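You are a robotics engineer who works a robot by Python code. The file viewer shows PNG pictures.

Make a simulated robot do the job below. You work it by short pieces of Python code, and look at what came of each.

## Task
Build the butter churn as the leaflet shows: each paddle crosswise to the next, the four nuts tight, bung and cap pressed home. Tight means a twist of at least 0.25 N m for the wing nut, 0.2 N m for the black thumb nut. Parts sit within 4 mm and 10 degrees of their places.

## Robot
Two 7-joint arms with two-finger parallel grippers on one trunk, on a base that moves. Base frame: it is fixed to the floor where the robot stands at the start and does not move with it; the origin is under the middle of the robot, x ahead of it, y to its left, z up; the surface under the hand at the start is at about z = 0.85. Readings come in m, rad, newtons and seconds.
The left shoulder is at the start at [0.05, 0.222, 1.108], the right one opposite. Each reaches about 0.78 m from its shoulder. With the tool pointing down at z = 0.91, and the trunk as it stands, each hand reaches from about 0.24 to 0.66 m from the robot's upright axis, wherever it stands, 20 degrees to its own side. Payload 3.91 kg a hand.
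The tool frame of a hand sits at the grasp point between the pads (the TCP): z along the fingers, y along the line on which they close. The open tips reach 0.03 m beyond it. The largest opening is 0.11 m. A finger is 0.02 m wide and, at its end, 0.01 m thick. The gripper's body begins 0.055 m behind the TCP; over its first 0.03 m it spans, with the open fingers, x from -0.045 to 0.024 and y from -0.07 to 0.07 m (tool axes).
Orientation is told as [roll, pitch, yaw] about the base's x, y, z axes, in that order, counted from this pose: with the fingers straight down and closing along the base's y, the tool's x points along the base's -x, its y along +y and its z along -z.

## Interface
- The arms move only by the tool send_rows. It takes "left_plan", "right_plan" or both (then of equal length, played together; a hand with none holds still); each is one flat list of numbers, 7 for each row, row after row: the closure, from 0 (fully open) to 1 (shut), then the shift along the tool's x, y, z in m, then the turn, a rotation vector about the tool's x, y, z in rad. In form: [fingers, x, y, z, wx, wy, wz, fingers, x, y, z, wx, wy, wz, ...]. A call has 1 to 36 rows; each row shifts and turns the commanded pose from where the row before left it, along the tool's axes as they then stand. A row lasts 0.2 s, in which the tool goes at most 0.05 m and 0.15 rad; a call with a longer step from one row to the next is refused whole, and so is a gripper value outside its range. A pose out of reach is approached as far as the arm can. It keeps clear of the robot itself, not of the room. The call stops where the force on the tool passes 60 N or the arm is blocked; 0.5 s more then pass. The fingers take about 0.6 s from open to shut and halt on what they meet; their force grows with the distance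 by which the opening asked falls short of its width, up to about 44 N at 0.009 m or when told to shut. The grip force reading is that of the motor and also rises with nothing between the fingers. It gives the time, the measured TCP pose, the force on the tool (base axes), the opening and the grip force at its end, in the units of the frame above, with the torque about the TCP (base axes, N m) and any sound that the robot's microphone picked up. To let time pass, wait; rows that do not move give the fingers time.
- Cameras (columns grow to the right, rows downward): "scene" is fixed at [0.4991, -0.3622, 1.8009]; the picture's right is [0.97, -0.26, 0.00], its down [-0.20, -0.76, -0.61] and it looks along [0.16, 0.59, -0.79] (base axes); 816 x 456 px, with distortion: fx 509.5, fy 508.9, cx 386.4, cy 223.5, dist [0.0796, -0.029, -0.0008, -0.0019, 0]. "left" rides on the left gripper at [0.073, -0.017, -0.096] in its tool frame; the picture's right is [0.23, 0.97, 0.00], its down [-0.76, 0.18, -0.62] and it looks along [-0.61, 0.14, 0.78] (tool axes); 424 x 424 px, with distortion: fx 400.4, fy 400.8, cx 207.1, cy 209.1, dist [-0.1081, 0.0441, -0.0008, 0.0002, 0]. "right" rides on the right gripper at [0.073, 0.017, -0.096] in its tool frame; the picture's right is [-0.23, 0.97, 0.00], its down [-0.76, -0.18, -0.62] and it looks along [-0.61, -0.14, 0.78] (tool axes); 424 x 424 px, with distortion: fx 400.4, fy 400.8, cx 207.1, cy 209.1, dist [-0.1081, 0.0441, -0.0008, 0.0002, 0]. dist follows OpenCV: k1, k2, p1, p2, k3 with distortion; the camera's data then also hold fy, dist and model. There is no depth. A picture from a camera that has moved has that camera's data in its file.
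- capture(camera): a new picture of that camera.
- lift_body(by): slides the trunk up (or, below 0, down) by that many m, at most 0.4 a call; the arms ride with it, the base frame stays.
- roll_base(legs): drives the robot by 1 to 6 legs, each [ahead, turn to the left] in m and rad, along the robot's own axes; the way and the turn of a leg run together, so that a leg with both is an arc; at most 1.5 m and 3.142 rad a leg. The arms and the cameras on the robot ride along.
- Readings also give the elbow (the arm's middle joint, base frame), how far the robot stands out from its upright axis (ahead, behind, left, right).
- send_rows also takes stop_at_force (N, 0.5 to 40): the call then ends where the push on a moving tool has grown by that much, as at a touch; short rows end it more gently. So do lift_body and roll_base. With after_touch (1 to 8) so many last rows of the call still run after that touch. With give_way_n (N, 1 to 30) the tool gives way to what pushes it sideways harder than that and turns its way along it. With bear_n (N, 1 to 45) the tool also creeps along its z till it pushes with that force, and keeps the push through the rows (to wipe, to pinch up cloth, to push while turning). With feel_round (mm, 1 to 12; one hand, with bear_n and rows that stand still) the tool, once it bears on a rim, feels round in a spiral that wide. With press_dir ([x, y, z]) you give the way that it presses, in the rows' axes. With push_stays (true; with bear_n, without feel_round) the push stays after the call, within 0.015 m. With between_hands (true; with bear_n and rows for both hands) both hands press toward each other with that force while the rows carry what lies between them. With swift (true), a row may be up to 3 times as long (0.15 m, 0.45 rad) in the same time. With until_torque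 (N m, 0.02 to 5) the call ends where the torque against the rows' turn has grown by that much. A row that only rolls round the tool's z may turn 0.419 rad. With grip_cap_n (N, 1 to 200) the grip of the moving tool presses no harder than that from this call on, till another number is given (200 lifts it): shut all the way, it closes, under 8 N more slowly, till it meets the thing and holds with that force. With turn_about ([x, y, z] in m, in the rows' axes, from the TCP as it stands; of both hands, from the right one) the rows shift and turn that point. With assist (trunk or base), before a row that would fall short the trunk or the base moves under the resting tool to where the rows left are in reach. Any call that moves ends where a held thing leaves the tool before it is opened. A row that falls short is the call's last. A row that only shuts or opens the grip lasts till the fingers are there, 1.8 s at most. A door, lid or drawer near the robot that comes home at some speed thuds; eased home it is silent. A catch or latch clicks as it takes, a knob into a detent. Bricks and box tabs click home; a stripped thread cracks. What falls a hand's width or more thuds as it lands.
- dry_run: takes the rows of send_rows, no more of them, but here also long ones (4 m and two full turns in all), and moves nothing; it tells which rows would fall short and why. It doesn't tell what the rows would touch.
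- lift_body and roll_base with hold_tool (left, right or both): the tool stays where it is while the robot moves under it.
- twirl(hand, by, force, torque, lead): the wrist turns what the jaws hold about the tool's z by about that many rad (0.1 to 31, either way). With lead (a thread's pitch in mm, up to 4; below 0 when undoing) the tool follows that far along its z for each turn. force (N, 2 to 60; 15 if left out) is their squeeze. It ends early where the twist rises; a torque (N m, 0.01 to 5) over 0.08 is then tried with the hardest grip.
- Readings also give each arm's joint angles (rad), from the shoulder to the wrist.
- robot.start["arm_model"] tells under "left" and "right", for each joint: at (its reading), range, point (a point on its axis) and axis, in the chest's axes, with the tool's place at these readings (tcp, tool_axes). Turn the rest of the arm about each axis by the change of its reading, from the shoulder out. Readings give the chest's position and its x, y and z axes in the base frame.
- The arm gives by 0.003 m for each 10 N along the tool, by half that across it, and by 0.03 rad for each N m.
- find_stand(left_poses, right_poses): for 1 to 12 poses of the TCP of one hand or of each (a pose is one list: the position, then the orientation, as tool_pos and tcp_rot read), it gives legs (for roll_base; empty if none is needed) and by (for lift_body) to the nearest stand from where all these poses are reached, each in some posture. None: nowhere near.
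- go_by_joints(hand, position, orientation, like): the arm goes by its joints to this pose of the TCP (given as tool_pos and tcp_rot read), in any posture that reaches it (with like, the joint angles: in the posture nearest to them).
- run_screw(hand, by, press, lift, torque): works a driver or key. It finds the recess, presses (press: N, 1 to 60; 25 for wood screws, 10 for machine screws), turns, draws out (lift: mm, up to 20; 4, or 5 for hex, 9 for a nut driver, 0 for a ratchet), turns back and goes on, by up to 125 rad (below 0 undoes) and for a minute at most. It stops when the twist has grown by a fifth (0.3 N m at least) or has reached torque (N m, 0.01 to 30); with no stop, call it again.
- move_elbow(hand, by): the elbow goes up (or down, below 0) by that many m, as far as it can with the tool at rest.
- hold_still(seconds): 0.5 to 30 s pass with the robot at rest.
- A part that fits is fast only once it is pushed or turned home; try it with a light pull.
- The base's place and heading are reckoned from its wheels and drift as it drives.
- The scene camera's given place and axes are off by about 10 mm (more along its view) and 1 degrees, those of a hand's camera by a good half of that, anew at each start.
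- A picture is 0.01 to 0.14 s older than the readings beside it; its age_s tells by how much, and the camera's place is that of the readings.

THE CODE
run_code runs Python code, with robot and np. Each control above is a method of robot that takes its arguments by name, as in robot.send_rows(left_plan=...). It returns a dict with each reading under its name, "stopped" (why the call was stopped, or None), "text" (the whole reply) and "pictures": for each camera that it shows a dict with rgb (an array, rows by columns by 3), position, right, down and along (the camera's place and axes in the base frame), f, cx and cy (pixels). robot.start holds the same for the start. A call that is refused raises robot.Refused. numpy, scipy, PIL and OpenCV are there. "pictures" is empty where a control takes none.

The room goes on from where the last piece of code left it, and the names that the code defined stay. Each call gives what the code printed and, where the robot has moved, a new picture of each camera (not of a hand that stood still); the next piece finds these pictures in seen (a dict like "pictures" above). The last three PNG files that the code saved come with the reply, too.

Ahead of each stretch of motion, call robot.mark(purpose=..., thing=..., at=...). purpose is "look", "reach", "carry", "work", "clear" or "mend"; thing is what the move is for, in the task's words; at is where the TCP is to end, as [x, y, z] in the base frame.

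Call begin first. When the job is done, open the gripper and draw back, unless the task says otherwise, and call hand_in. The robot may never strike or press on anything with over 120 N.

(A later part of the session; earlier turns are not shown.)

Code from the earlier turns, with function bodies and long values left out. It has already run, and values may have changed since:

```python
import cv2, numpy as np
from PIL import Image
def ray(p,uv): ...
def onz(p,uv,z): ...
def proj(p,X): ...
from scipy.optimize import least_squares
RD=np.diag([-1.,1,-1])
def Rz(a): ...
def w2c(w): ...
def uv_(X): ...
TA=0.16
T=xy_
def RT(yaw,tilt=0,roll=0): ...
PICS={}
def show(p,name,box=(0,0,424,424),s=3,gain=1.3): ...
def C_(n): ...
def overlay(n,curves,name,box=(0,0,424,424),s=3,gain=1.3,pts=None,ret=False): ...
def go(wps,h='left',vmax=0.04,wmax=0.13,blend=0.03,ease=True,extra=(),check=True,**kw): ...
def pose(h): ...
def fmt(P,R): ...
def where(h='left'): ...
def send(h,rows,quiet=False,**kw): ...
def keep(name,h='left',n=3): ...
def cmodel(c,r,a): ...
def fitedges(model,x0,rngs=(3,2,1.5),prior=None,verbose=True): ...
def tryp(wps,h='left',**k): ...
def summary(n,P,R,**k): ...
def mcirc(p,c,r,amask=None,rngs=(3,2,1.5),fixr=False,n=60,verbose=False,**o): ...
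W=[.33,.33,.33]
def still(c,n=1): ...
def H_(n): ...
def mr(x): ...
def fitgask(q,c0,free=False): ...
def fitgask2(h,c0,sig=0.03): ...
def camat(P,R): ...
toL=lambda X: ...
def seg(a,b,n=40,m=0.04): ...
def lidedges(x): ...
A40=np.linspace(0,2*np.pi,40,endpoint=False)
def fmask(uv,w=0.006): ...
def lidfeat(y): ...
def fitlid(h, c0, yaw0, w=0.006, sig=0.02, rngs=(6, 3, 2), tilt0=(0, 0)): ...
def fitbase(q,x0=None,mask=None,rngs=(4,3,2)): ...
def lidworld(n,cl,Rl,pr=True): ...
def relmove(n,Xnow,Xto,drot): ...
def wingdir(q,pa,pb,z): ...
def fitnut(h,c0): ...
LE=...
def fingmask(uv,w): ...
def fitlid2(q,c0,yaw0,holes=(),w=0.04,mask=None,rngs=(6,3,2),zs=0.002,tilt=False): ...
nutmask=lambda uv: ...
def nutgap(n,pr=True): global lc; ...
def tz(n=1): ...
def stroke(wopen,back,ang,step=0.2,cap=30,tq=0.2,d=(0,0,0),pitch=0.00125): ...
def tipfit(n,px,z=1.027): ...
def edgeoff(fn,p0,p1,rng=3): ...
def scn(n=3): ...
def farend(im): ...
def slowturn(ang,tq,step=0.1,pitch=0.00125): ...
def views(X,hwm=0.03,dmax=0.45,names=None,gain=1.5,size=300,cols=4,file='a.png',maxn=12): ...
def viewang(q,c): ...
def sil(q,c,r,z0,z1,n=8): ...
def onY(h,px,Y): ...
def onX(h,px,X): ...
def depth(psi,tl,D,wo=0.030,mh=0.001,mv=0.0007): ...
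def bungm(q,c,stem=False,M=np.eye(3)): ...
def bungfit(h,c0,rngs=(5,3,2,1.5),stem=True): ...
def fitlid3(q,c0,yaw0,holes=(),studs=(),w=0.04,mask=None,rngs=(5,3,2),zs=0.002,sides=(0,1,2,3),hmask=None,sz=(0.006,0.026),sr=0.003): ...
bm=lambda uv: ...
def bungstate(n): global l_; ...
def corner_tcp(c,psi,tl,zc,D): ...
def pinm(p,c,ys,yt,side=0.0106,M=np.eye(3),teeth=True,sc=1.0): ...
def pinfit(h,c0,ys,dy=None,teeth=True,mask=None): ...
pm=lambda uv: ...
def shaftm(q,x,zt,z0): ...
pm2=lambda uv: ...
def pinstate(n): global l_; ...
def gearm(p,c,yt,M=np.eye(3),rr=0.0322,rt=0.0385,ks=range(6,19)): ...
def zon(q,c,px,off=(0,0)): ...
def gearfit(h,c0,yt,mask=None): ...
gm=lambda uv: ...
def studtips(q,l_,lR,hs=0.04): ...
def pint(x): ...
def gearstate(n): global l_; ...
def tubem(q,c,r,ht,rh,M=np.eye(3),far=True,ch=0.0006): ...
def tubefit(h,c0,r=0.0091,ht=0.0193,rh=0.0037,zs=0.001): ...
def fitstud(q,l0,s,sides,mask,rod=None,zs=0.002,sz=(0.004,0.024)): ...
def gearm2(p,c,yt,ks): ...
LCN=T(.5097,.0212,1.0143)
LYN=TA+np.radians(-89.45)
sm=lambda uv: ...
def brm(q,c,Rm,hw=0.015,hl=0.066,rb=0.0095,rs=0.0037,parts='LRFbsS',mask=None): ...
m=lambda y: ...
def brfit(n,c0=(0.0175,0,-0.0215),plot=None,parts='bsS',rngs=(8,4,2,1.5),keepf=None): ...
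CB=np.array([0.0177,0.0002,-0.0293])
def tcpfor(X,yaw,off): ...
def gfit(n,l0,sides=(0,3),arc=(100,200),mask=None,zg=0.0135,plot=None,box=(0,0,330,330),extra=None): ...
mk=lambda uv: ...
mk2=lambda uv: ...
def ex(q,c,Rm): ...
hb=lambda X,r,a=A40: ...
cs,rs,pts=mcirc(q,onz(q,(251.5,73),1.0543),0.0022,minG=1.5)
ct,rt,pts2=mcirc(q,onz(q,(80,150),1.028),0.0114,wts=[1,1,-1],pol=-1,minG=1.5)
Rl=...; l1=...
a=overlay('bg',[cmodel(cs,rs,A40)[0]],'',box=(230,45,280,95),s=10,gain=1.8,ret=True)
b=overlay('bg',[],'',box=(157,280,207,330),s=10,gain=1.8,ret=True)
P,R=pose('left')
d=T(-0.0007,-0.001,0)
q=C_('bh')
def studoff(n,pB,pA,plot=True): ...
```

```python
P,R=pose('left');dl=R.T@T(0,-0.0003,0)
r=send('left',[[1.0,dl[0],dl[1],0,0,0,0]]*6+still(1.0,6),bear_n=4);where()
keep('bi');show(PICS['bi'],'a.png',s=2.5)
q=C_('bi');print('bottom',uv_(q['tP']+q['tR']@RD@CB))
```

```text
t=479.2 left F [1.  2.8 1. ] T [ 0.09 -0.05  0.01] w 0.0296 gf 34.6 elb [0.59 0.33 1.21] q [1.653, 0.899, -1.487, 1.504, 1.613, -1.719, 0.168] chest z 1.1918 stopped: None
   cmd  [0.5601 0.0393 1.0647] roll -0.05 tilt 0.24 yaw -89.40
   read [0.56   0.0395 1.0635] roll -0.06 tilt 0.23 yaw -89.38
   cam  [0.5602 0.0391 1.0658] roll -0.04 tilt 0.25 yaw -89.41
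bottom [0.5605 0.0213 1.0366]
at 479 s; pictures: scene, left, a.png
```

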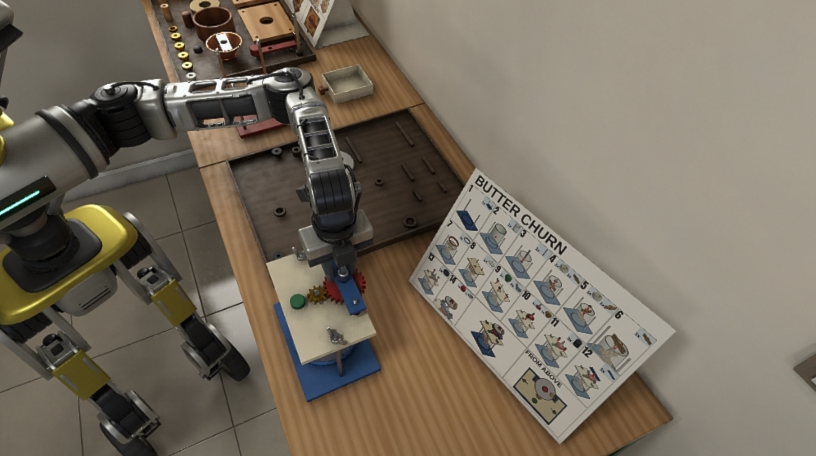

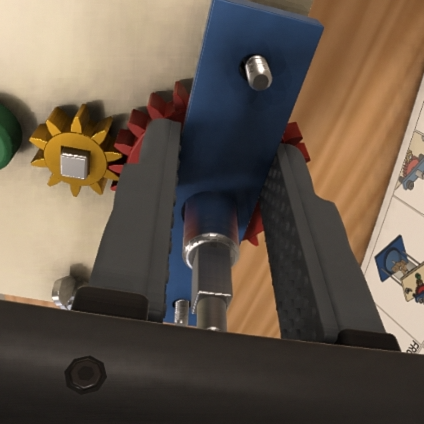

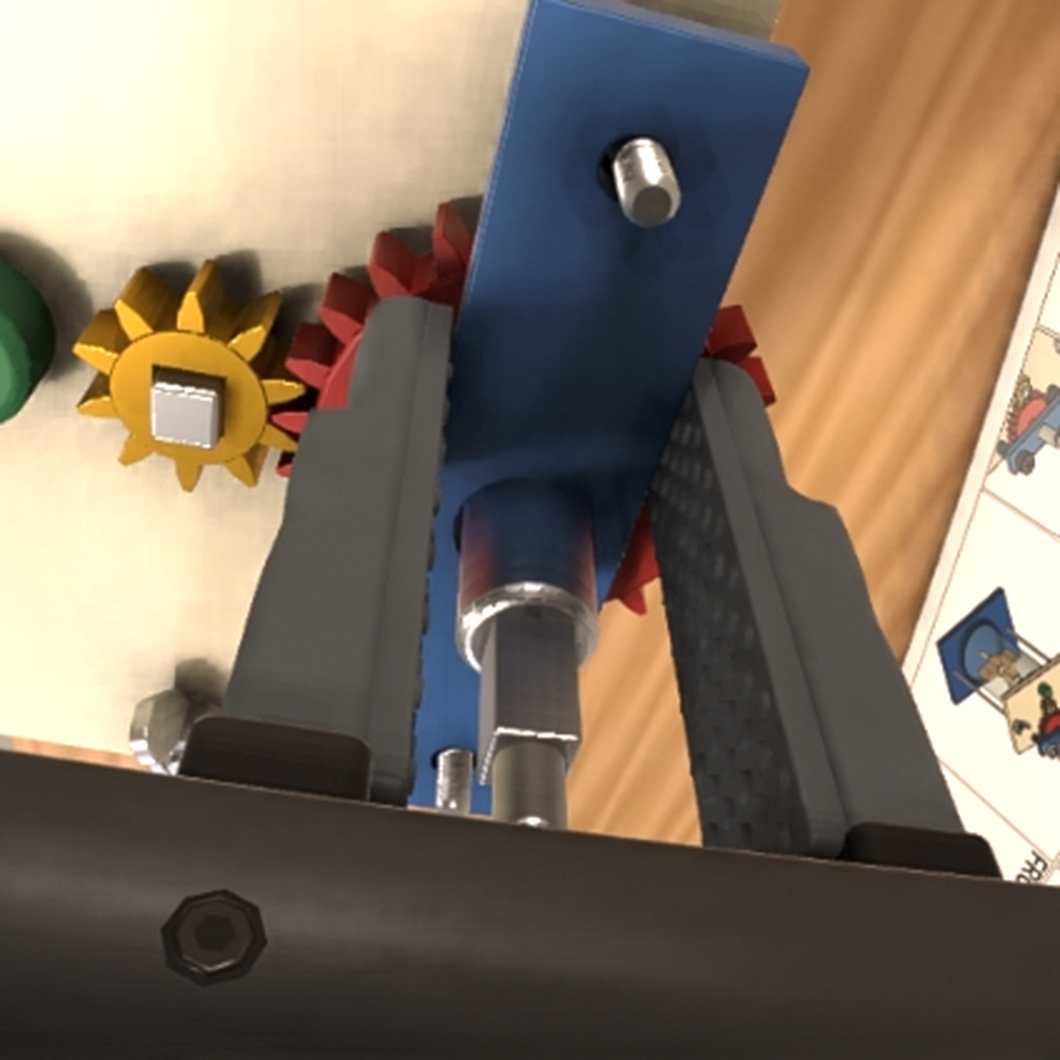

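```python
for n,px in [('be',(211,226.3)),('bg',(210.5,272)),('bh',(212.5,273.5)),('bi',(215,294.8))]:
    h=H_(n);d=ray(h,px)[0];o=h['position'];t=(0.0177-0.005+0.0003-o[0])/d[0];X=o+d*t;print(n,X.round(4),'-> bottom',round(1.0835-X[2]-0.0293,4))
for n in('n2h','n2i','w2c'):
    q=C_(n);uv=proj(q,T(.478,.244,.868));print(n,uv)
    for z in(.866,.869,.872):
        try:
            ch,rh,_=mcirc(q,onz(q,{'n2h':(57.8,124.5),'n2i':(59.5,124),'w2c':(18.5,133.5)}[n],z),0.003,wts=W,pol=1,minG=1.5);print('  hole',uv_(ch),round(rh,4))
        except Exception as e: print(e)
```

```text
be [ 0.013  -0.0005 -0.0085] -> bottom 1.0627
bg [ 0.013  -0.0008  0.0111] -> bottom 1.0431
bh [ 0.013  -0.0003  0.0116] -> bottom 1.0426
bi [0.013  0.0003 0.0191] -> bottom 1.0351
n2h [ 47.9096 122.4977]
  hole [0.4742 0.2388 0.866 ] 0.0035
  hole [0.4753 0.2372 0.869 ] 0.0035
  hole [0.4765 0.2357 0.872 ] 0.0034
n2i [ 49.6762 122.4441]
  hole [0.4744 0.2384 0.866 ] 0.0034
  hole [0.4756 0.2368 0.869 ] 0.0034
  hole [0.4767 0.2352 0.872 ] 0.0034
w2c [ 41.4718 135.0648]
  hole [0.4783 0.2339 0.866 ] 0.0036
  hole [0.4776 0.235  0.869 ] 0.0036
  hole [0.477  0.2362 0.872 ] 0.0035
at 479 s; pictures: none, as the robot has not moved
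```

```python
for n in('w2c','w2d','n2h'): print(n,fmt(PICS[n]['P'],PICS[n]['R']),PICS[n]['q'])
for yw in(-45,-20,0,20,45): summary('n1 %d'%yw,T(.477,.236,.892),RT(yw,0))
for yw in(55,0,-90,-180,-250):
    summary('A %d'%yw,T(.561,-.031,1.085),RT(yw,0));summary('B %d'%yw,T(.5605,.0745,1.085),RT(yw,0))
for yw in(-90,-45,0,45): summary('n2 %d'%yw,T(.57,.55,.892),RT(yw,0))
views(T(.57,.555,.865),hwm=0.025,dmax=0.7,file='c.png',size=400,cols=3,maxn=3,gain=2.2)
r=robot.capture(camera='scene');show(r['pictures']['scene'],'a.png',box=(240,125,370,190),s=10,gain=1.8)
```

```text
w2c [0.4842 0.3143 0.9296] roll -0.06 tilt -17.02 yaw -8.25 [1.37, 1.812, -1.73, 2.318, 1.667, -1.309, 1.422]
w2d [0.4779 0.3115 0.8895] roll -0.06 tilt -17.19 yaw -2.12 [1.29, 1.756, -1.82, 2.285, 1.574, -1.136, 1.534]
n2h [0.5088 0.1112 1.0496] roll 0.00 tilt -0.11 yaw 153.15 [1.276, 1.058, -1.07, 1.936, 1.518, -1.848, -1.658]
n1 -45   | flip phi 25..70 best 35 m=0.19 q=[-0.8, 2.3, -0.0, 2.3, 1.4, -0.6, 1.5] ez=1.33 | norm phi 75..130 best 75 m=0.19 q=[1.8, 1.4, -2.3, 2.3, 1.3, -1.2, 1.3] ez=1.19
n1 -20   | flip phi 25..70 best 35 m=0.19 q=[-0.8, 2.3, -0.0, 2.3, 1.4, -0.6, 1.9] ez=1.33 | norm phi 75..130 best 75 m=0.19 q=[1.8, 1.4, -2.3, 2.3, 1.3, -1.2, 1.7] ez=1.19
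n1 0     | flip phi 25..70 best 35 m=0.19 q=[-0.8, 2.3, -0.0, 2.3, 1.4, -0.6, 2.3] ez=1.33 | norm phi 75..130 best 75 m=0.19 q=[1.8, 1.4, -2.3, 2.3, 1.3, -1.2, 2.1] ez=1.19
n1 20    | flip phi 25..70 best 35 m=0.19 q=[-0.8, 2.3, -0.0, 2.3, 1.4, -0.6, 2.6] ez=1.33 | norm phi 75..130 best 75 m=0.19 q=[1.8, 1.4, -2.3, 2.3, 1.3, -1.2, 2.4] ez=1.19
n1 45    | flip phi 55..70 best 65 m=0.08 q=[-0.9, 1.9, 0.4, 2.3, 1.3, -1.0, 2.9] ez=1.23 | norm phi 75..130 best 85 m=0.19 q=[0.7, 1.4, -1.2, 2.3, 1.2, -1.3, 2.8] ez=1.15
A 55     | flip none | norm phi -55..120 best 70 m=0.48 q=[2.0, 0.6, -2.0, 1.1, 2.0, -1.5, 2.5] ez=1.28
B 55     | flip phi 40..80 best 65 m=0.29 q=[-0.8, 2.3, 0.8, 1.6, 2.0, -1.4, 2.6] ez=1.32 | norm phi -40..110 best 70 m=0.34 q=[2.2, 0.9, -2.2, 1.6, 2.0, -1.5, 2.6] ez=1.30
A 0      | flip none | norm phi -55..120 best 70 m=0.48 q=[2.0, 0.6, -2.0, 1.1, 2.0, -1.5, 1.6] ez=1.28
B 0      | flip phi 40..80 best 65 m=0.29 q=[-0.8, 2.3, 0.8, 1.6, 2.0, -1.4, 1.7] ez=1.32 | norm phi -40..110 best 75 m=0.47 q=[2.1, 0.9, -2.1, 1.6, 1.9, -1.5, 1.7] ez=1.29
A -90    | flip none | norm phi -55..120 best 70 m=0.48 q=[2.0, 0.6, -2.0, 1.1, 2.0, -1.5, -0.0] ez=1.28
B -90    | flip phi 40..80 best 65 m=0.29 q=[-0.8, 2.3, 0.8, 1.6, 2.0, -1.4, 0.1] ez=1.32 | norm phi -40..110 best 75 m=0.47 q=[2.1, 0.9, -2.1, 1.6, 1.9, -1.5, 0.1] ez=1.29
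A -180   | flip none | norm phi -55..120 best 70 m=0.48 q=[2.0, 0.6, -2.0, 1.1, 2.0, -1.5, -1.6] ez=1.28
B -180   | flip phi 40..80 best 65 m=0.29 q=[-0.8, 2.3, 0.8, 1.6, 2.0, -1.4, -1.5] ez=1.32 | norm phi -40..110 best 75 m=0.47 q=[2.1, 0.9, -2.1, 1.6, 1.9, -1.5, -1.4] ez=1.29
A -250   | flip none | norm phi -55..120 best 95 m=0.25 q=[1.7, 0.6, -1.5, 1.1, 1.6, -1.8, -2.8] ez=1.22
B -250   | flip phi 40..80 best 65 m=0.29 q=[-0.8, 2.3, 0.8, 1.6, 2.0, -1.4, -2.7] ez=1.32 | norm phi -40..110 best 85 m=0.37 q=[1.9, 1.0, -1.8, 1.6, 1.8, -1.6, -2.6] ez=1.25
n2 -90   | flip phi -10..70 best 10 m=0.30 q=[0.3, 2.3, -1.7, 2.1, 2.3, -0.2, -1.3] ez=1.36 | norm phi -130..130 best 120 m=0.18 q=[-0.9, 0.3, 1.3, 2.1, 1.0, -1.8, -1.1] ez=1.02
n2 -45   | flip phi -50..70 best -10 m=0.31 q=[-0.2, 2.3, -1.5, 2.1, -2.3, -0.2, -2.1] ez=1.36 | norm phi -130..130 best -100 m=0.41 q=[1.2, 0.5, 2.0, 2.1, -1.2, -1.6, -2.3] ez=1.09
n2 0     | flip phi -50..70 best -10 m=0.31 q=[-0.2, 2.3, -1.5, 2.1, -2.3, -0.2, -1.3] ez=1.36 | norm phi -130..130 best -100 m=0.41 q=[1.2, 0.5, 2.0, 2.1, -1.2, -1.6, -1.5] ez=1.09
n2 45    | flip phi -50..70 best -10 m=0.31 q=[-0.2, 2.3, -1.5, 2.1, -2.3, -0.2, -0.5] ez=1.36 | norm phi -130..130 best -100 m=0.41 q=[1.2, 0.5, 2.0, 2.1, -1.2, -1.6, -0.7] ez=1.09
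[('ra', 321, 230, 4.878, np.float64(0.244)), ('ld', 339, 291, 6.452, np.float64(0.315)), ('la', 327, 305, 9.091, np.float64(0.438))]
at 479 s; pictures: c.png, a.png
```

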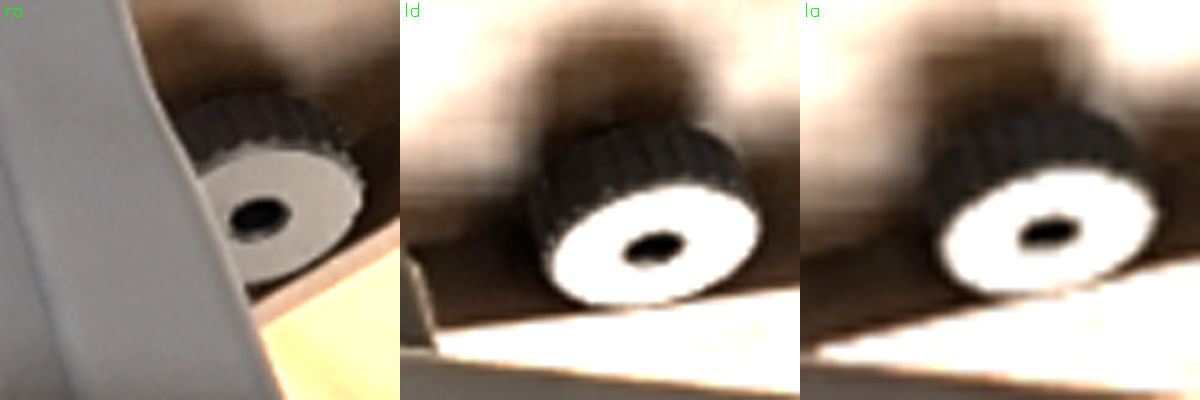

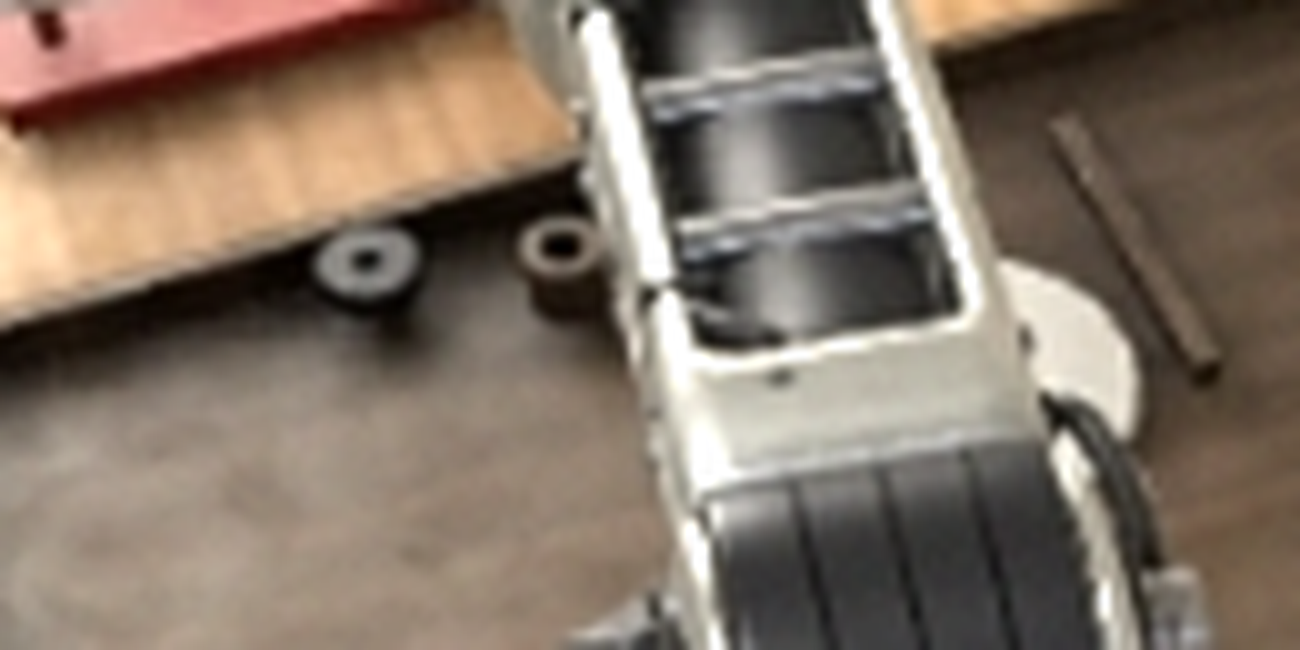

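```python
P,R=pose('left');print([ (LE[i][0].min(0).round(3),LE[i][0].max(0).round(3)) for i in range(4)])
Rp=RT(0,0);Pp=T(.477,.236,.892);c=w2c(0.042)
wps=[(P+[0,0,.03],R,c),(T(.55,.10,1.11),RT(-80,0),c),(T(.51,.21,1.07),RT(-35,0),c),(Pp+[0,0,.075],Rp,c),(Pp+[0,0,.025],Rp,c)]
tryp(wps);tryp(wps+[(Pp,Rp,c)])
```

```text
[(array([ 0.105, -0.059,  0.   ]), array([0.105, 0.063, 0.   ])), (array([-0.097,  0.068,  0.   ]), array([0.097, 0.068, 0.   ])), (array([-0.105, -0.059,  0.   ]), array([-0.105,  0.063,  0.   ])), (array([-0.097, -0.064,  0.   ]), array([ 0.097, -0.064,  0.   ]))]
16 every row is in reach
16 every row is in reach
at 479 s; pictures: scene
```

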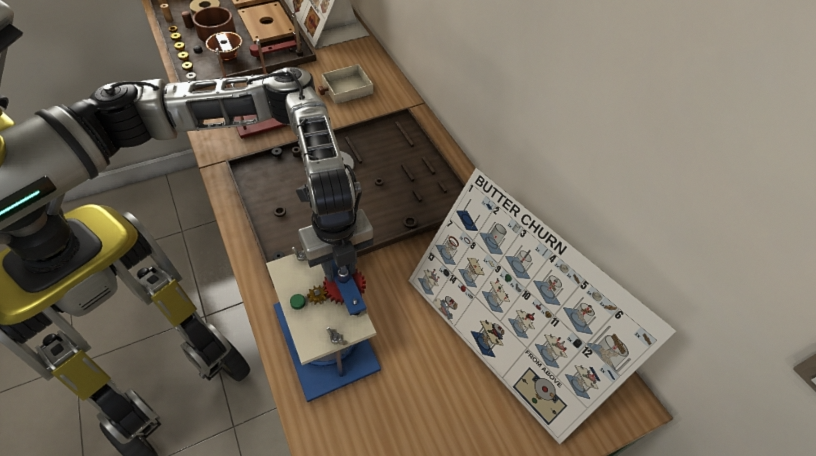

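```python
robot.mark(purpose='clear',thing='blue bridge',at=(P+[0,0,.03]).tolist())
send('left',still(c,1),grip_cap_n=200)
robot.mark(purpose='reach',thing='black thumb nut',at=Pp.tolist())
go(wps,blend=0.025)
keep('ka');show(PICS['ka'],'a.png',s=2.5,gain=1.6)
```

```text
t=480.2 left F [-0.1  0.3  0.3] T [0.   0.01 0.02] w 0.0418 gf 0.1 elb [0.59 0.33 1.21] q [1.653, 0.901, -1.485, 1.506, 1.614, -1.719, 0.166] chest z 1.1918 stopped: None
t=483.8 left F [ 0.3 -0.2 -0.1] T [ 0.01 -0.03  0.01] w 0.0418 gf 0.0 elb [0.58 0.49 1.18] q [1.281, 1.47, -1.642, 2.358, 1.288, -1.347, 2.033] chest z 1.1918 stopped: None
   cmd  [0.477 0.236 0.917] roll 0.00 tilt -0.00 yaw 0.00
   read [0.4784 0.2378 0.9147] roll 0.29 tilt 0.23 yaw -0.34
   cam  [0.4757 0.2373 0.9151] roll 0.37 tilt 0.33 yaw -0.31
at 484 s; pictures: scene, left, a.png
```

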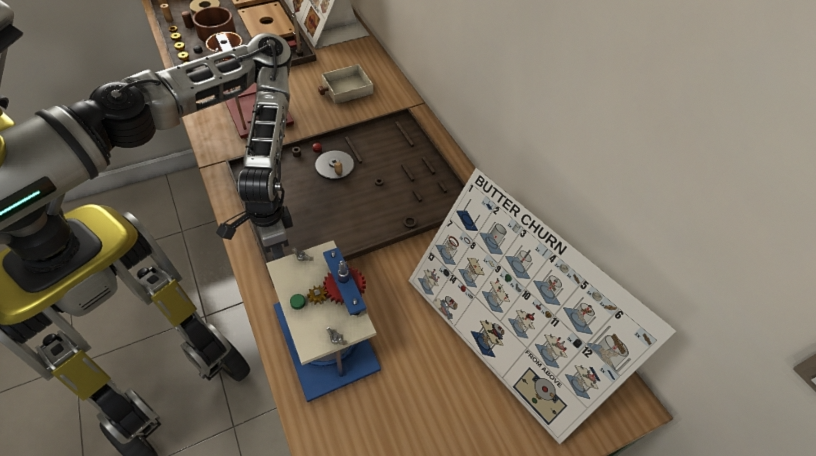

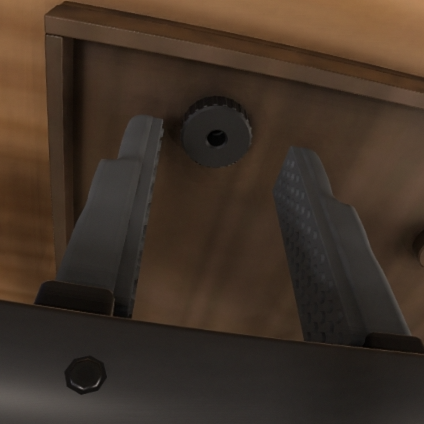

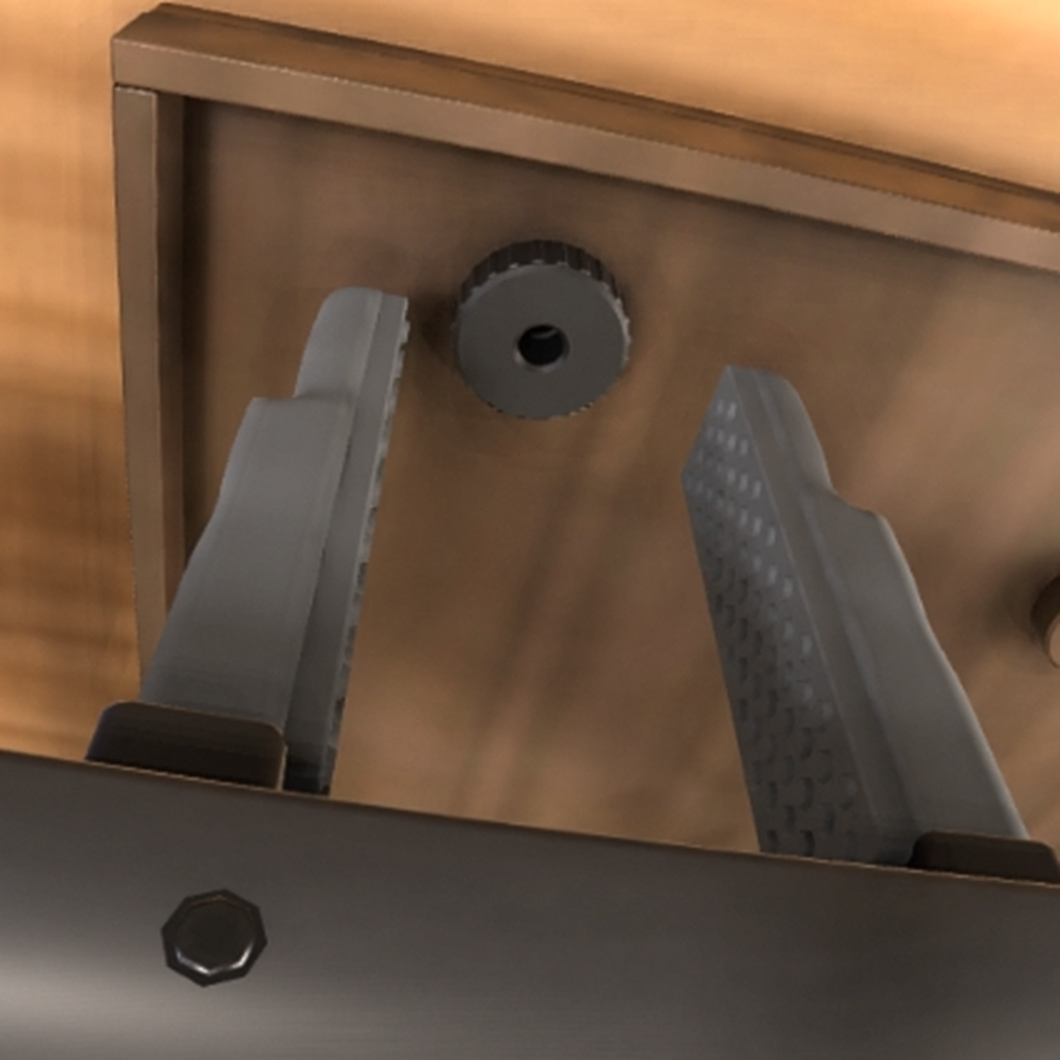

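```python
q=C_('ka')
for z in(.868,.870,.872,.874):
    ch,rh,_=mcirc(q,onz(q,(216.6,138.4),z),0.0035,wts=W,pol=1,minG=1.5)
    co,ro,_=mcirc(q,ch,0.0135,minG=1.0,rngs=(3,2,1.5))
    print(z,uv_(ch),round(rh,4),uv_(co),round(ro,4),'head bottom',zon(q,[ch[0],ch[1],z-0.02],np.array([216,96.5]),off=Rz(TA)[:2,0]*-ro))
print(uv_(q['tP']));print('rim',uv_(onz(q,(47,35),.872)),uv_(onz(q,(74,39),.8565)),uv_(onz(q,(62,36),.872)))
```

```text
0.868 [0.478  0.2368 0.868 ] 0.0035 [0.4781 0.2367 0.868 ] 0.0134 head bottom (np.float64(0.8592), array([ 7.8, -0.8]))
0.87 [0.477  0.2365 0.87  ] 0.0034 [0.4769 0.2362 0.87  ] 0.0133 head bottom (np.float64(0.8616), array([ 7.9, -0.9]))
0.872 [0.4759 0.2362 0.872 ] 0.0034 [0.476  0.2361 0.872 ] 0.013 head bottom (np.float64(0.8636), array([ 7.8, -0.7]))
0.874 [0.4749 0.2359 0.874 ] 0.0033 [0.4749 0.2358 0.874 ] 0.0128 head bottom (np.float64(0.8656), array([ 7.8, -0.8]))
[0.4757 0.2373 0.9151]
rim [0.4512 0.1752 0.872 ] [0.456  0.1799 0.8565] [0.4506 0.18   0.872 ]
at 484 s; pictures: none, as the robot has not moved
```

```python
P,R=pose('left')
go([(P+T(0.0004,-0.0011,-0.0228),R,w2c(0.036))],stop_at_force=6)
send('left',still(1.0,1),grip_cap_n=30)
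keep('kb');show(PICS['kb'],'a.png',s=2.5,gain=1.6);where()
def nutin(n,z0=-0.0207,px=None,plot=None):
    h=H_(n);c0=np.array([0,0,z0]) if px is None else onz(h,px,z0)
    ch,rh,_=mcirc(h,c0,0.0034,wts=W,pol=1,minG=1.0,rngs=(6,3,2,1.5))
    # centre the hole on the closing plane: gives the height
    d=ch-h['position'];X=h['position']+d*(0.0001-h['position'][1])/d[1]
    print('nut hole at assumed z',ch.round(4),'r',round(rh,4),' on Y=0:',X.round(4))
    if plot: overlay(h,[cmodel(ch,rh,A40)[0],cmodel(ch,0.013,A40)[0]],plot,box=(150,110,300,240),s=7,gain=2)
    return ch
NH=nutin('kb',plot='b.png')
```

```text
t=485.1 left F [-0.2 -0.2 -1.3] T [-0.02 -0.02 -0.02] w 0.0359 gf 0.1 elb [0.59 0.49 1.17] q [1.229, 1.449, -1.676, 2.327, 1.223, -1.29, 2.044] chest z 1.1918 stopped: None
   cmd  [0.4774 0.2349 0.8942] roll 0.00 tilt -0.00 yaw 0.00
   read [0.4773 0.2378 0.8926] roll 0.29 tilt 0.23 yaw -0.29
   cam  [0.4773 0.2366 0.8927] roll 0.48 tilt 0.32 yaw -0.19
t=486.3 left F [-0.9  0.7 -0.2] T [ 0.02 -0.02  0.  ] w 0.024 gf 26.2 elb [0.59 0.49 1.17] q [1.279, 1.447, -1.73, 2.327, 1.225, -1.283, 2.047] chest z 1.1918 stopped: None
   cmd  [0.4774 0.2349 0.8942] roll 0.00 tilt -0.00 yaw 0.00
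   read [0.4773 0.2377 0.8927] roll 0.29 tilt 0.11 yaw -0.23
   cam  [0.4772 0.2364 0.8927] roll 0.40 tilt 0.33 yaw -0.18
nut hole at assumed z [ 0.     -0.0001 -0.0207] r 0.0035  on Y=0: [ 0.0005  0.0001 -0.0215]
at 486 s; pictures: scene, left, a.png, b.png
```

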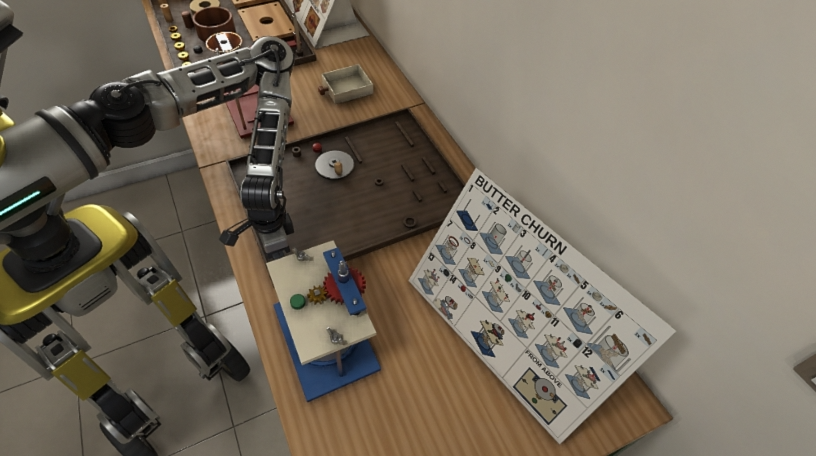

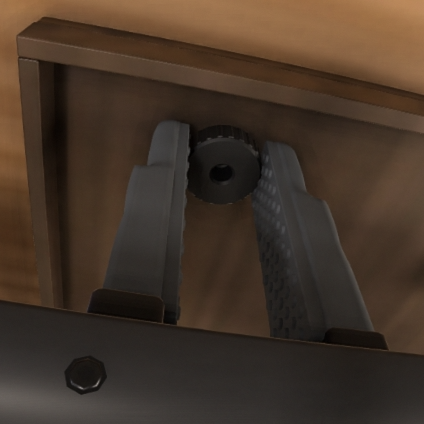

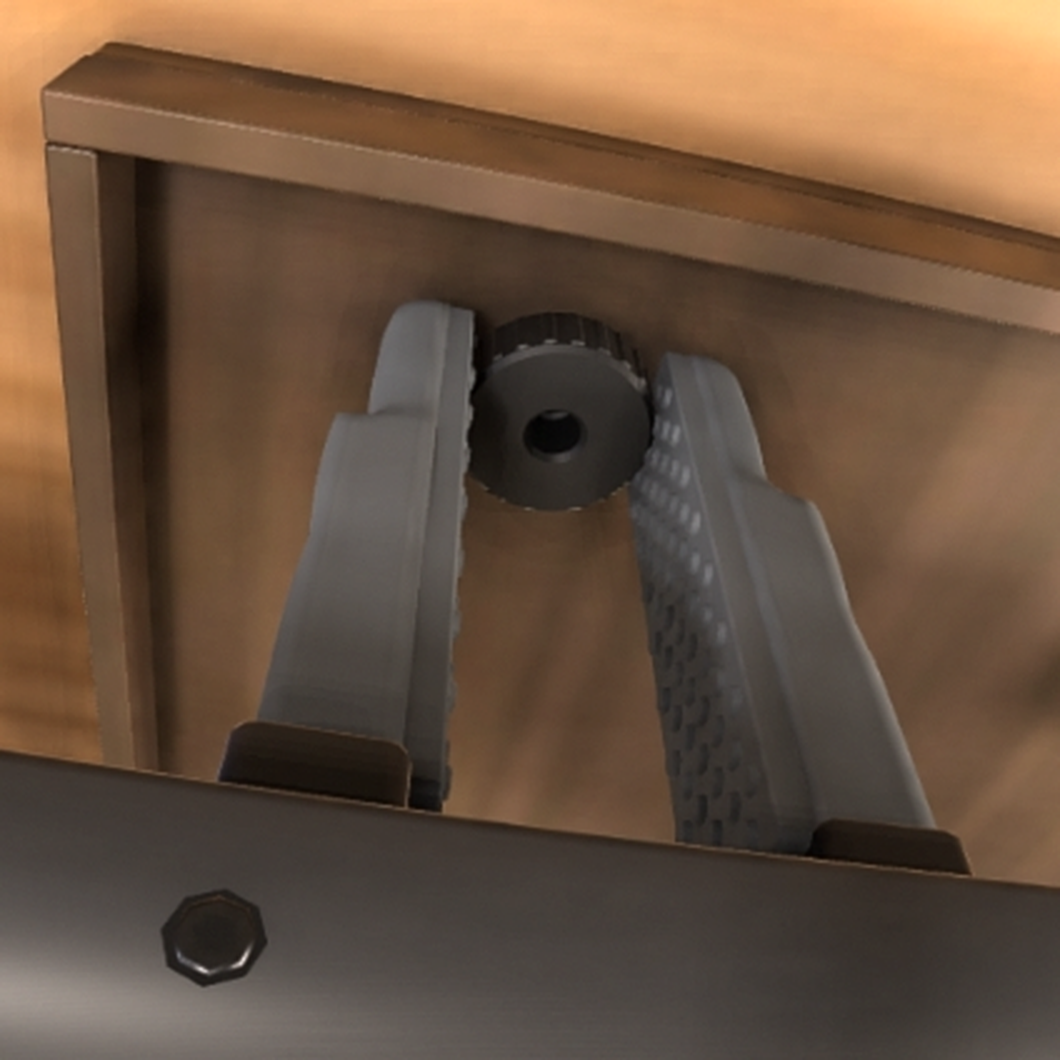

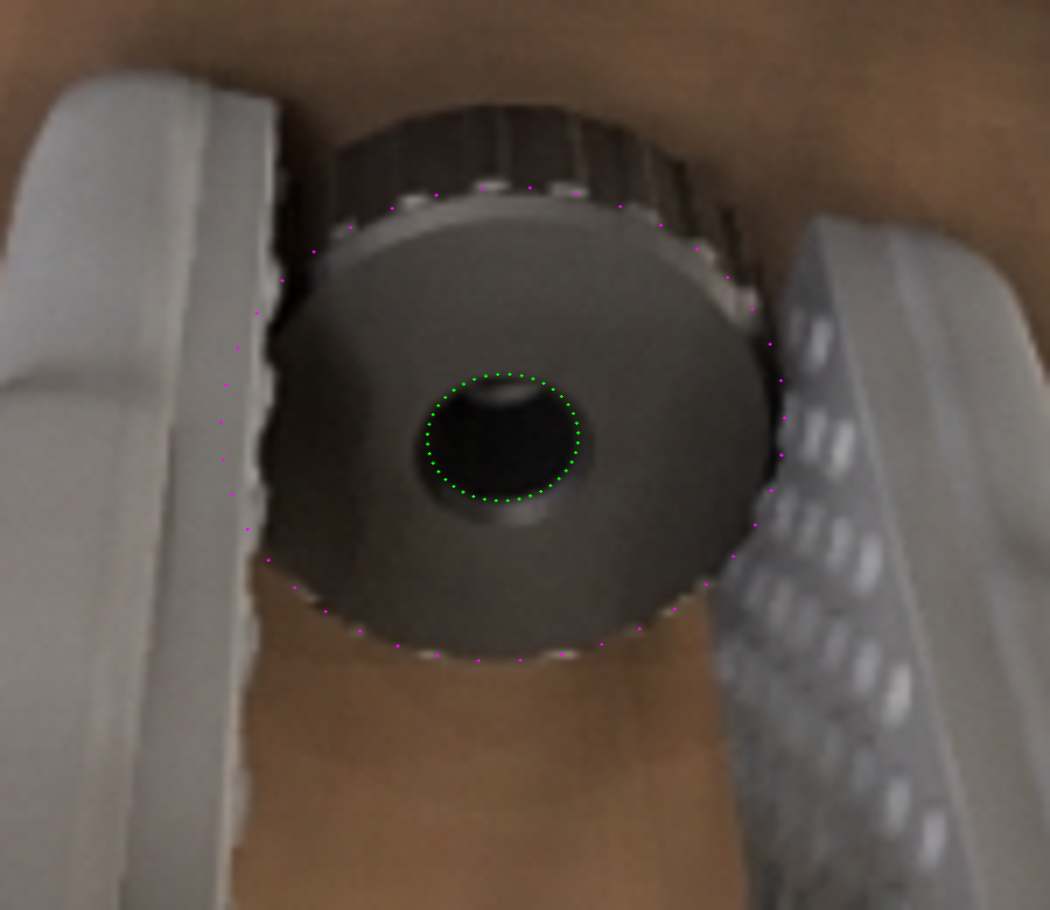

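```python
P,R=pose('left');NB=np.array([0.0003,0,-0.0362])
SA=T(.5615,-.0313,1.0543);SB=T(.5604,.0747,1.0543)
Pt=tcpfor(SA+[0,0,0.006],52,NB)
wps=[(P+[0,0,.11],R,1.0),(T(.49,.19,1.09),RT(15,0),1.0),(T(.53,.06,1.145),RT(40,0),1.0),(Pt+[0,0,.045],RT(52,0),1.0),(Pt,RT(52,0),1.0)]
if tryp(wps):
    robot.mark(purpose='carry',thing='black thumb nut',at=(Pt-[0,0,0.012]).tolist())
    go(wps,blend=0.025)
    keep('kc');show(PICS['kc'],'a.png',s=2.5,gain=1.4)
```

```text
14 every row is in reach
t=489.5 left F [ 0.5  0.  -0.2] T [-0.02 -0.01 -0.01] w 0.0241 gf 25.9 elb [0.55 0.25 1.23] q [1.752, 0.62, -1.573, 1.098, 1.656, -1.733, 2.505] chest z 1.1903 stopped: None
   cmd  [ 0.5613 -0.0315  1.0965] roll 0.00 tilt -0.00 yaw 52.00
   read [ 0.562  -0.0312  1.0921] roll 0.11 tilt 0.06 yaw 51.85
   cam  [ 0.5599 -0.0324  1.0928] roll 0.13 tilt 0.15 yaw 51.90
at 490 s; pictures: scene, left, a.png
```

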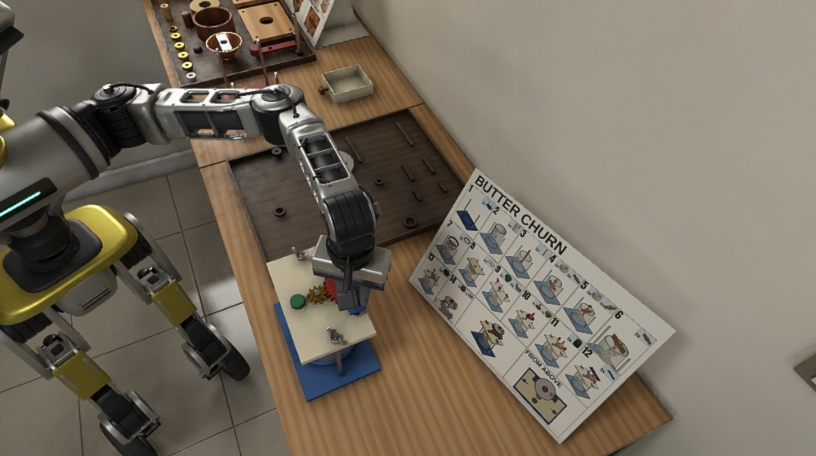

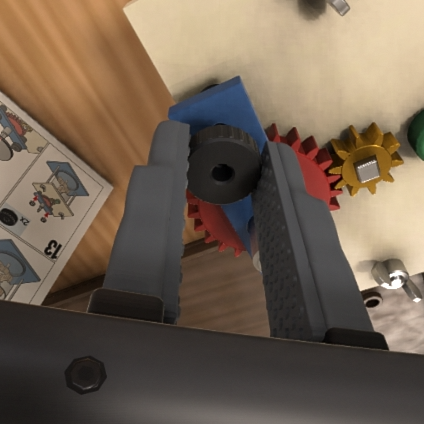

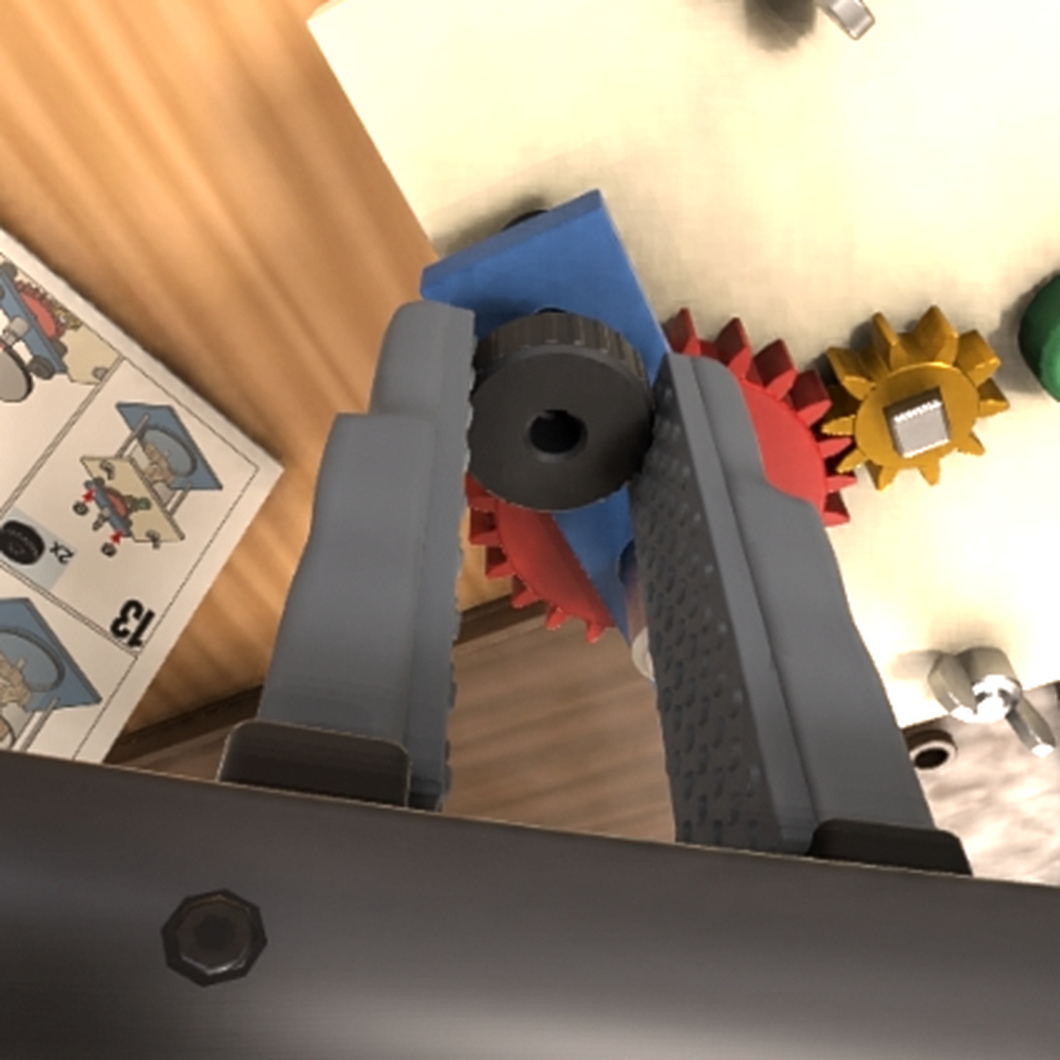

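```python
q=C_('kc')
def ex(q,c,Rm): return [(*cmodel(c+Rm@[-0.0005,-0.0003,0.0137],0.0112,A40),dict(wts=[1,1,-1],pol=-1,minG=1.5))]
mk3=lambda uv:(uv[:,0]>2)&(uv[:,1]>2)&(uv[:,0]<421)&((uv[:,1]<98)|((uv[:,0]>362)&(uv[:,1]<300)))
l1,Rl=gfit('kc',LCN,sides=(0,1,2),mask=mk3,extra=ex,plot='a.png',box=(100,0,424,320))
ct,rt,pts=mcirc(q,onz(q,(367,163.5),1.028),0.0112,wts=[1,1,-1],pol=-1,minG=1.5);print('pinion disc',uv_(ct),rt)
print('stud A',uv_(Rl@[.053,.051,0]+l1))
print('bridge corners',[uv_(onz(q,p,1.0428)) for p in[(242.5,82.5),(169,114)]],'hole edge',uv_(onz(q,(220,123.3),1.0428)))
NH=nutin('kc');print('nut bottom',uv_(q['tP']+q['tR']@RD@NB))
show(PICS['kc'],'b.png',box=(160,65,280,145),s=9,gain=1.6)
```

```text
fit n=61 med|e|=0.27
lid [0.5093 0.0187 1.0154] -89.84 axle [0.5603 0.0188 1.0154]
pinion disc [0.5093 0.0197 1.028 ] 0.01130136651429571
stud A [ 0.5604 -0.0342  1.0154]
bridge corners [array([ 0.5447, -0.0458,  1.0428]), array([ 0.5741, -0.0462,  1.0428])] hole edge [ 0.5585 -0.0346  1.0428]
nut hole at assumed z [ 0.0001  0.0001 -0.0207] r 0.0034  on Y=0: [ 0.0002  0.0001 -0.0208]
nut bottom [ 0.5601 -0.032   1.0566]
at 490 s; pictures: a.png, b.png
```

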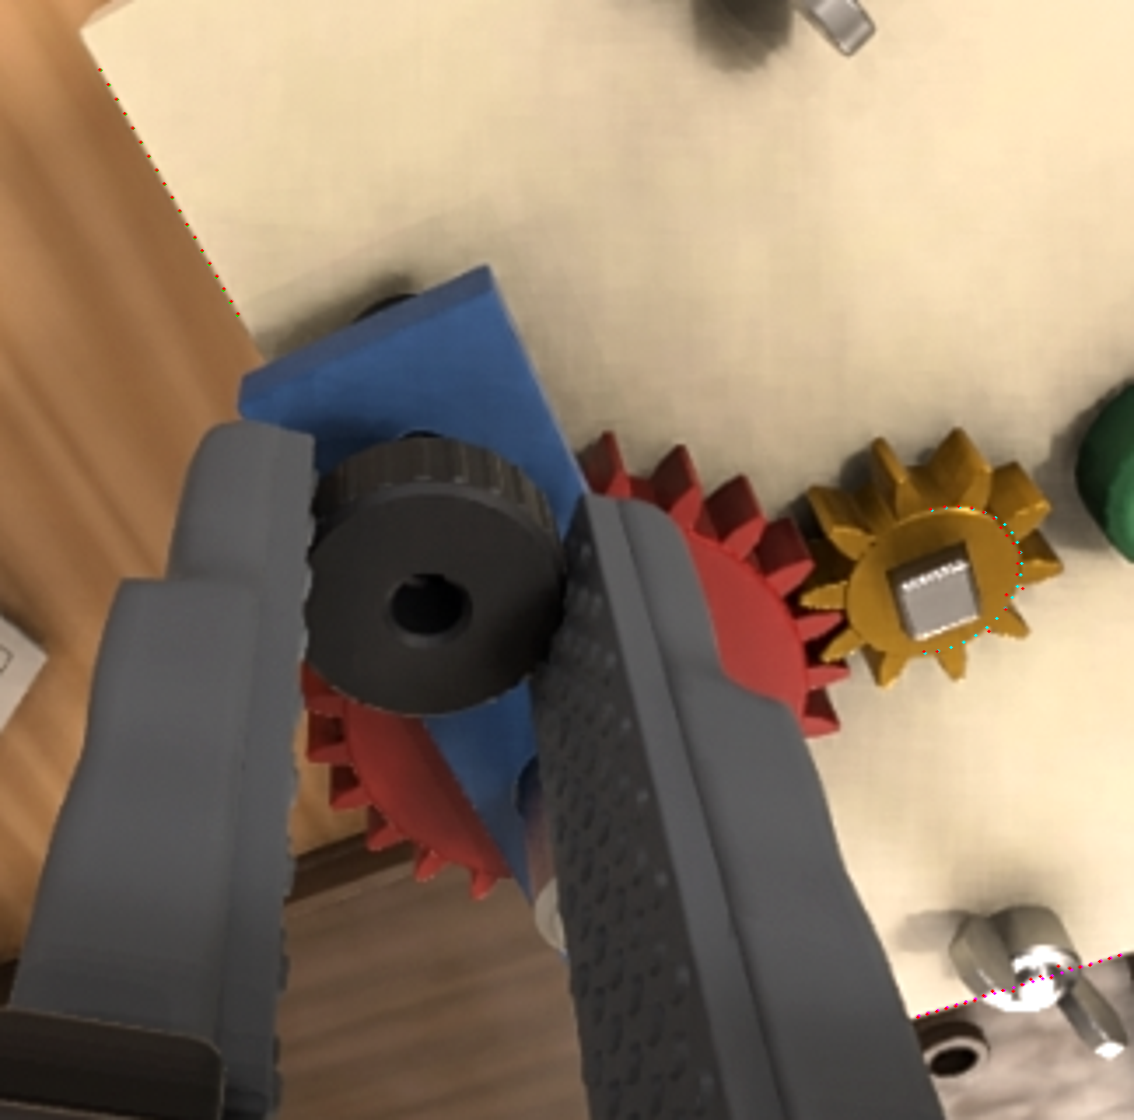

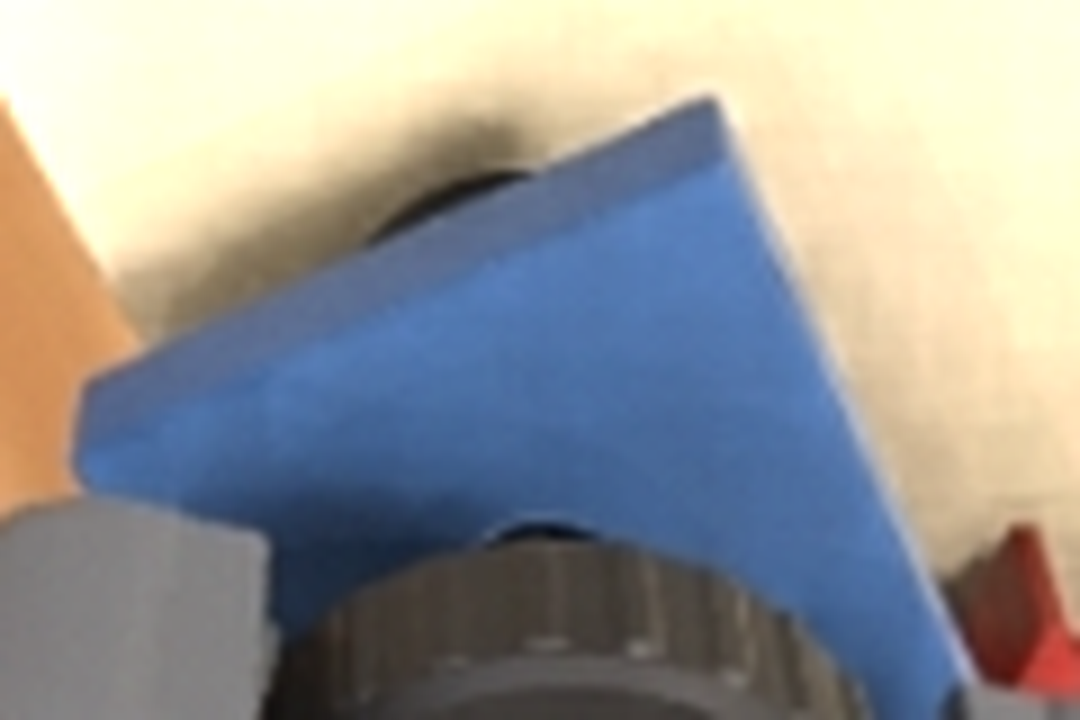

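```python
print('lid corner',uv_(onz(q,(123.2,8.8),1.0143)),'expected from lid fit',uv_(Rl@[.105,.068,0]+l1))
def bend(q,c,yaw,zt):
    Rm=Rz(yaw);f=lambda X,Tn,o:(q,X@Rm.T+[c[0],c[1],zt],Tn@Rm.T,o)
    return [f(*seg([.0147,-.014,-.008],[.0147,.002,-.008],14),dict(minG=3)),f(*seg([.0147,-.014,0],[.0147,.014,0],20),dict(minG=1)),
            f(*seg([.013,-.015,0],[-.008,-.015,0],20),dict(minG=3)),f(*seg([-.028,.015,0],[-.055,.015,0],20),dict(minG=2)),f(*cmodel([0,0,0],.0039,np.radians(np.linspace(-62,-12,6))),dict(minG=1.5))]
for zt in(1.041,1.0428,1.045):
    y,pts=fitedges(lambda y:bend(q,y,y[2]*10,zt),[*T(.560,-.0315,0)[:2],LYN/10],rngs=(4,2,1.5));print(zt,uv_([y[0],y[1],0]),np.degrees(y[2]*10-TA))
y,pts=fitedges(lambda y:bend(q,y,y[2]*10,y[3]),[*T(.560,-.0315,0)[:2],LYN/10,1.0428],rngs=(4,2,1.5));print('free',uv_([y[0],y[1],y[3]]),np.degrees(y[2]*10-TA))
print('spacer foot',uv_(onz(q,(212,84.3),1.0143)),uv_(onz(q,(202,91),1.0143)))
for n in('sa','sb','sc','sd','se'): print(n,fmt(PICS[n]['P'],PICS[n]['R']))
overlay('kc',[X for _,X,_,_ in bend(q,y,y[2]*10,y[3])]+[cmodel(T(.5604,-.0342,1.0148),.0091,A40)[0]],'a.png',box=(110,0,290,270),s=4.5,gain=1.1,pts=pts)
```

```text
lid corner [ 0.5774 -0.0822  1.0143] expected from lid fit [ 0.5776 -0.0861  1.0154]
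   fit n=78 med|e|=0.16
1.041 [ 0.5602 -0.0306  0.    ] -89.56810181590122
   fit n=78 med|e|=0.21
1.0428 [ 0.56   -0.0313  0.    ] -89.17441154761399
   fit n=79 med|e|=0.29
1.045 [ 0.5597 -0.0321  0.    ] -88.7233503427763
   fit n=78 med|e|=0.16
free [ 0.5602 -0.0307  1.0413] -89.5054797951698
spacer foot [ 0.5591 -0.0395  1.0143] [ 0.5643 -0.0386  1.0143]
sa [0.7475 0.2354 0.9137] roll -0.06 tilt -0.00 yaw -50.36
sb [0.7452 0.2355 0.8916] roll -0.06 tilt -0.00 yaw -50.48
sc [ 0.5603 -0.0298  1.0974] roll 0.29 tilt 0.17 yaw -89.73
sd [ 0.5625 -0.0303  1.0777] roll 0.34 tilt 0.17 yaw -89.73
se [ 0.5618 -0.0314  1.0495] roll 0.34 tilt 0.17 yaw -89.73
at 490 s; pictures: a.png
```

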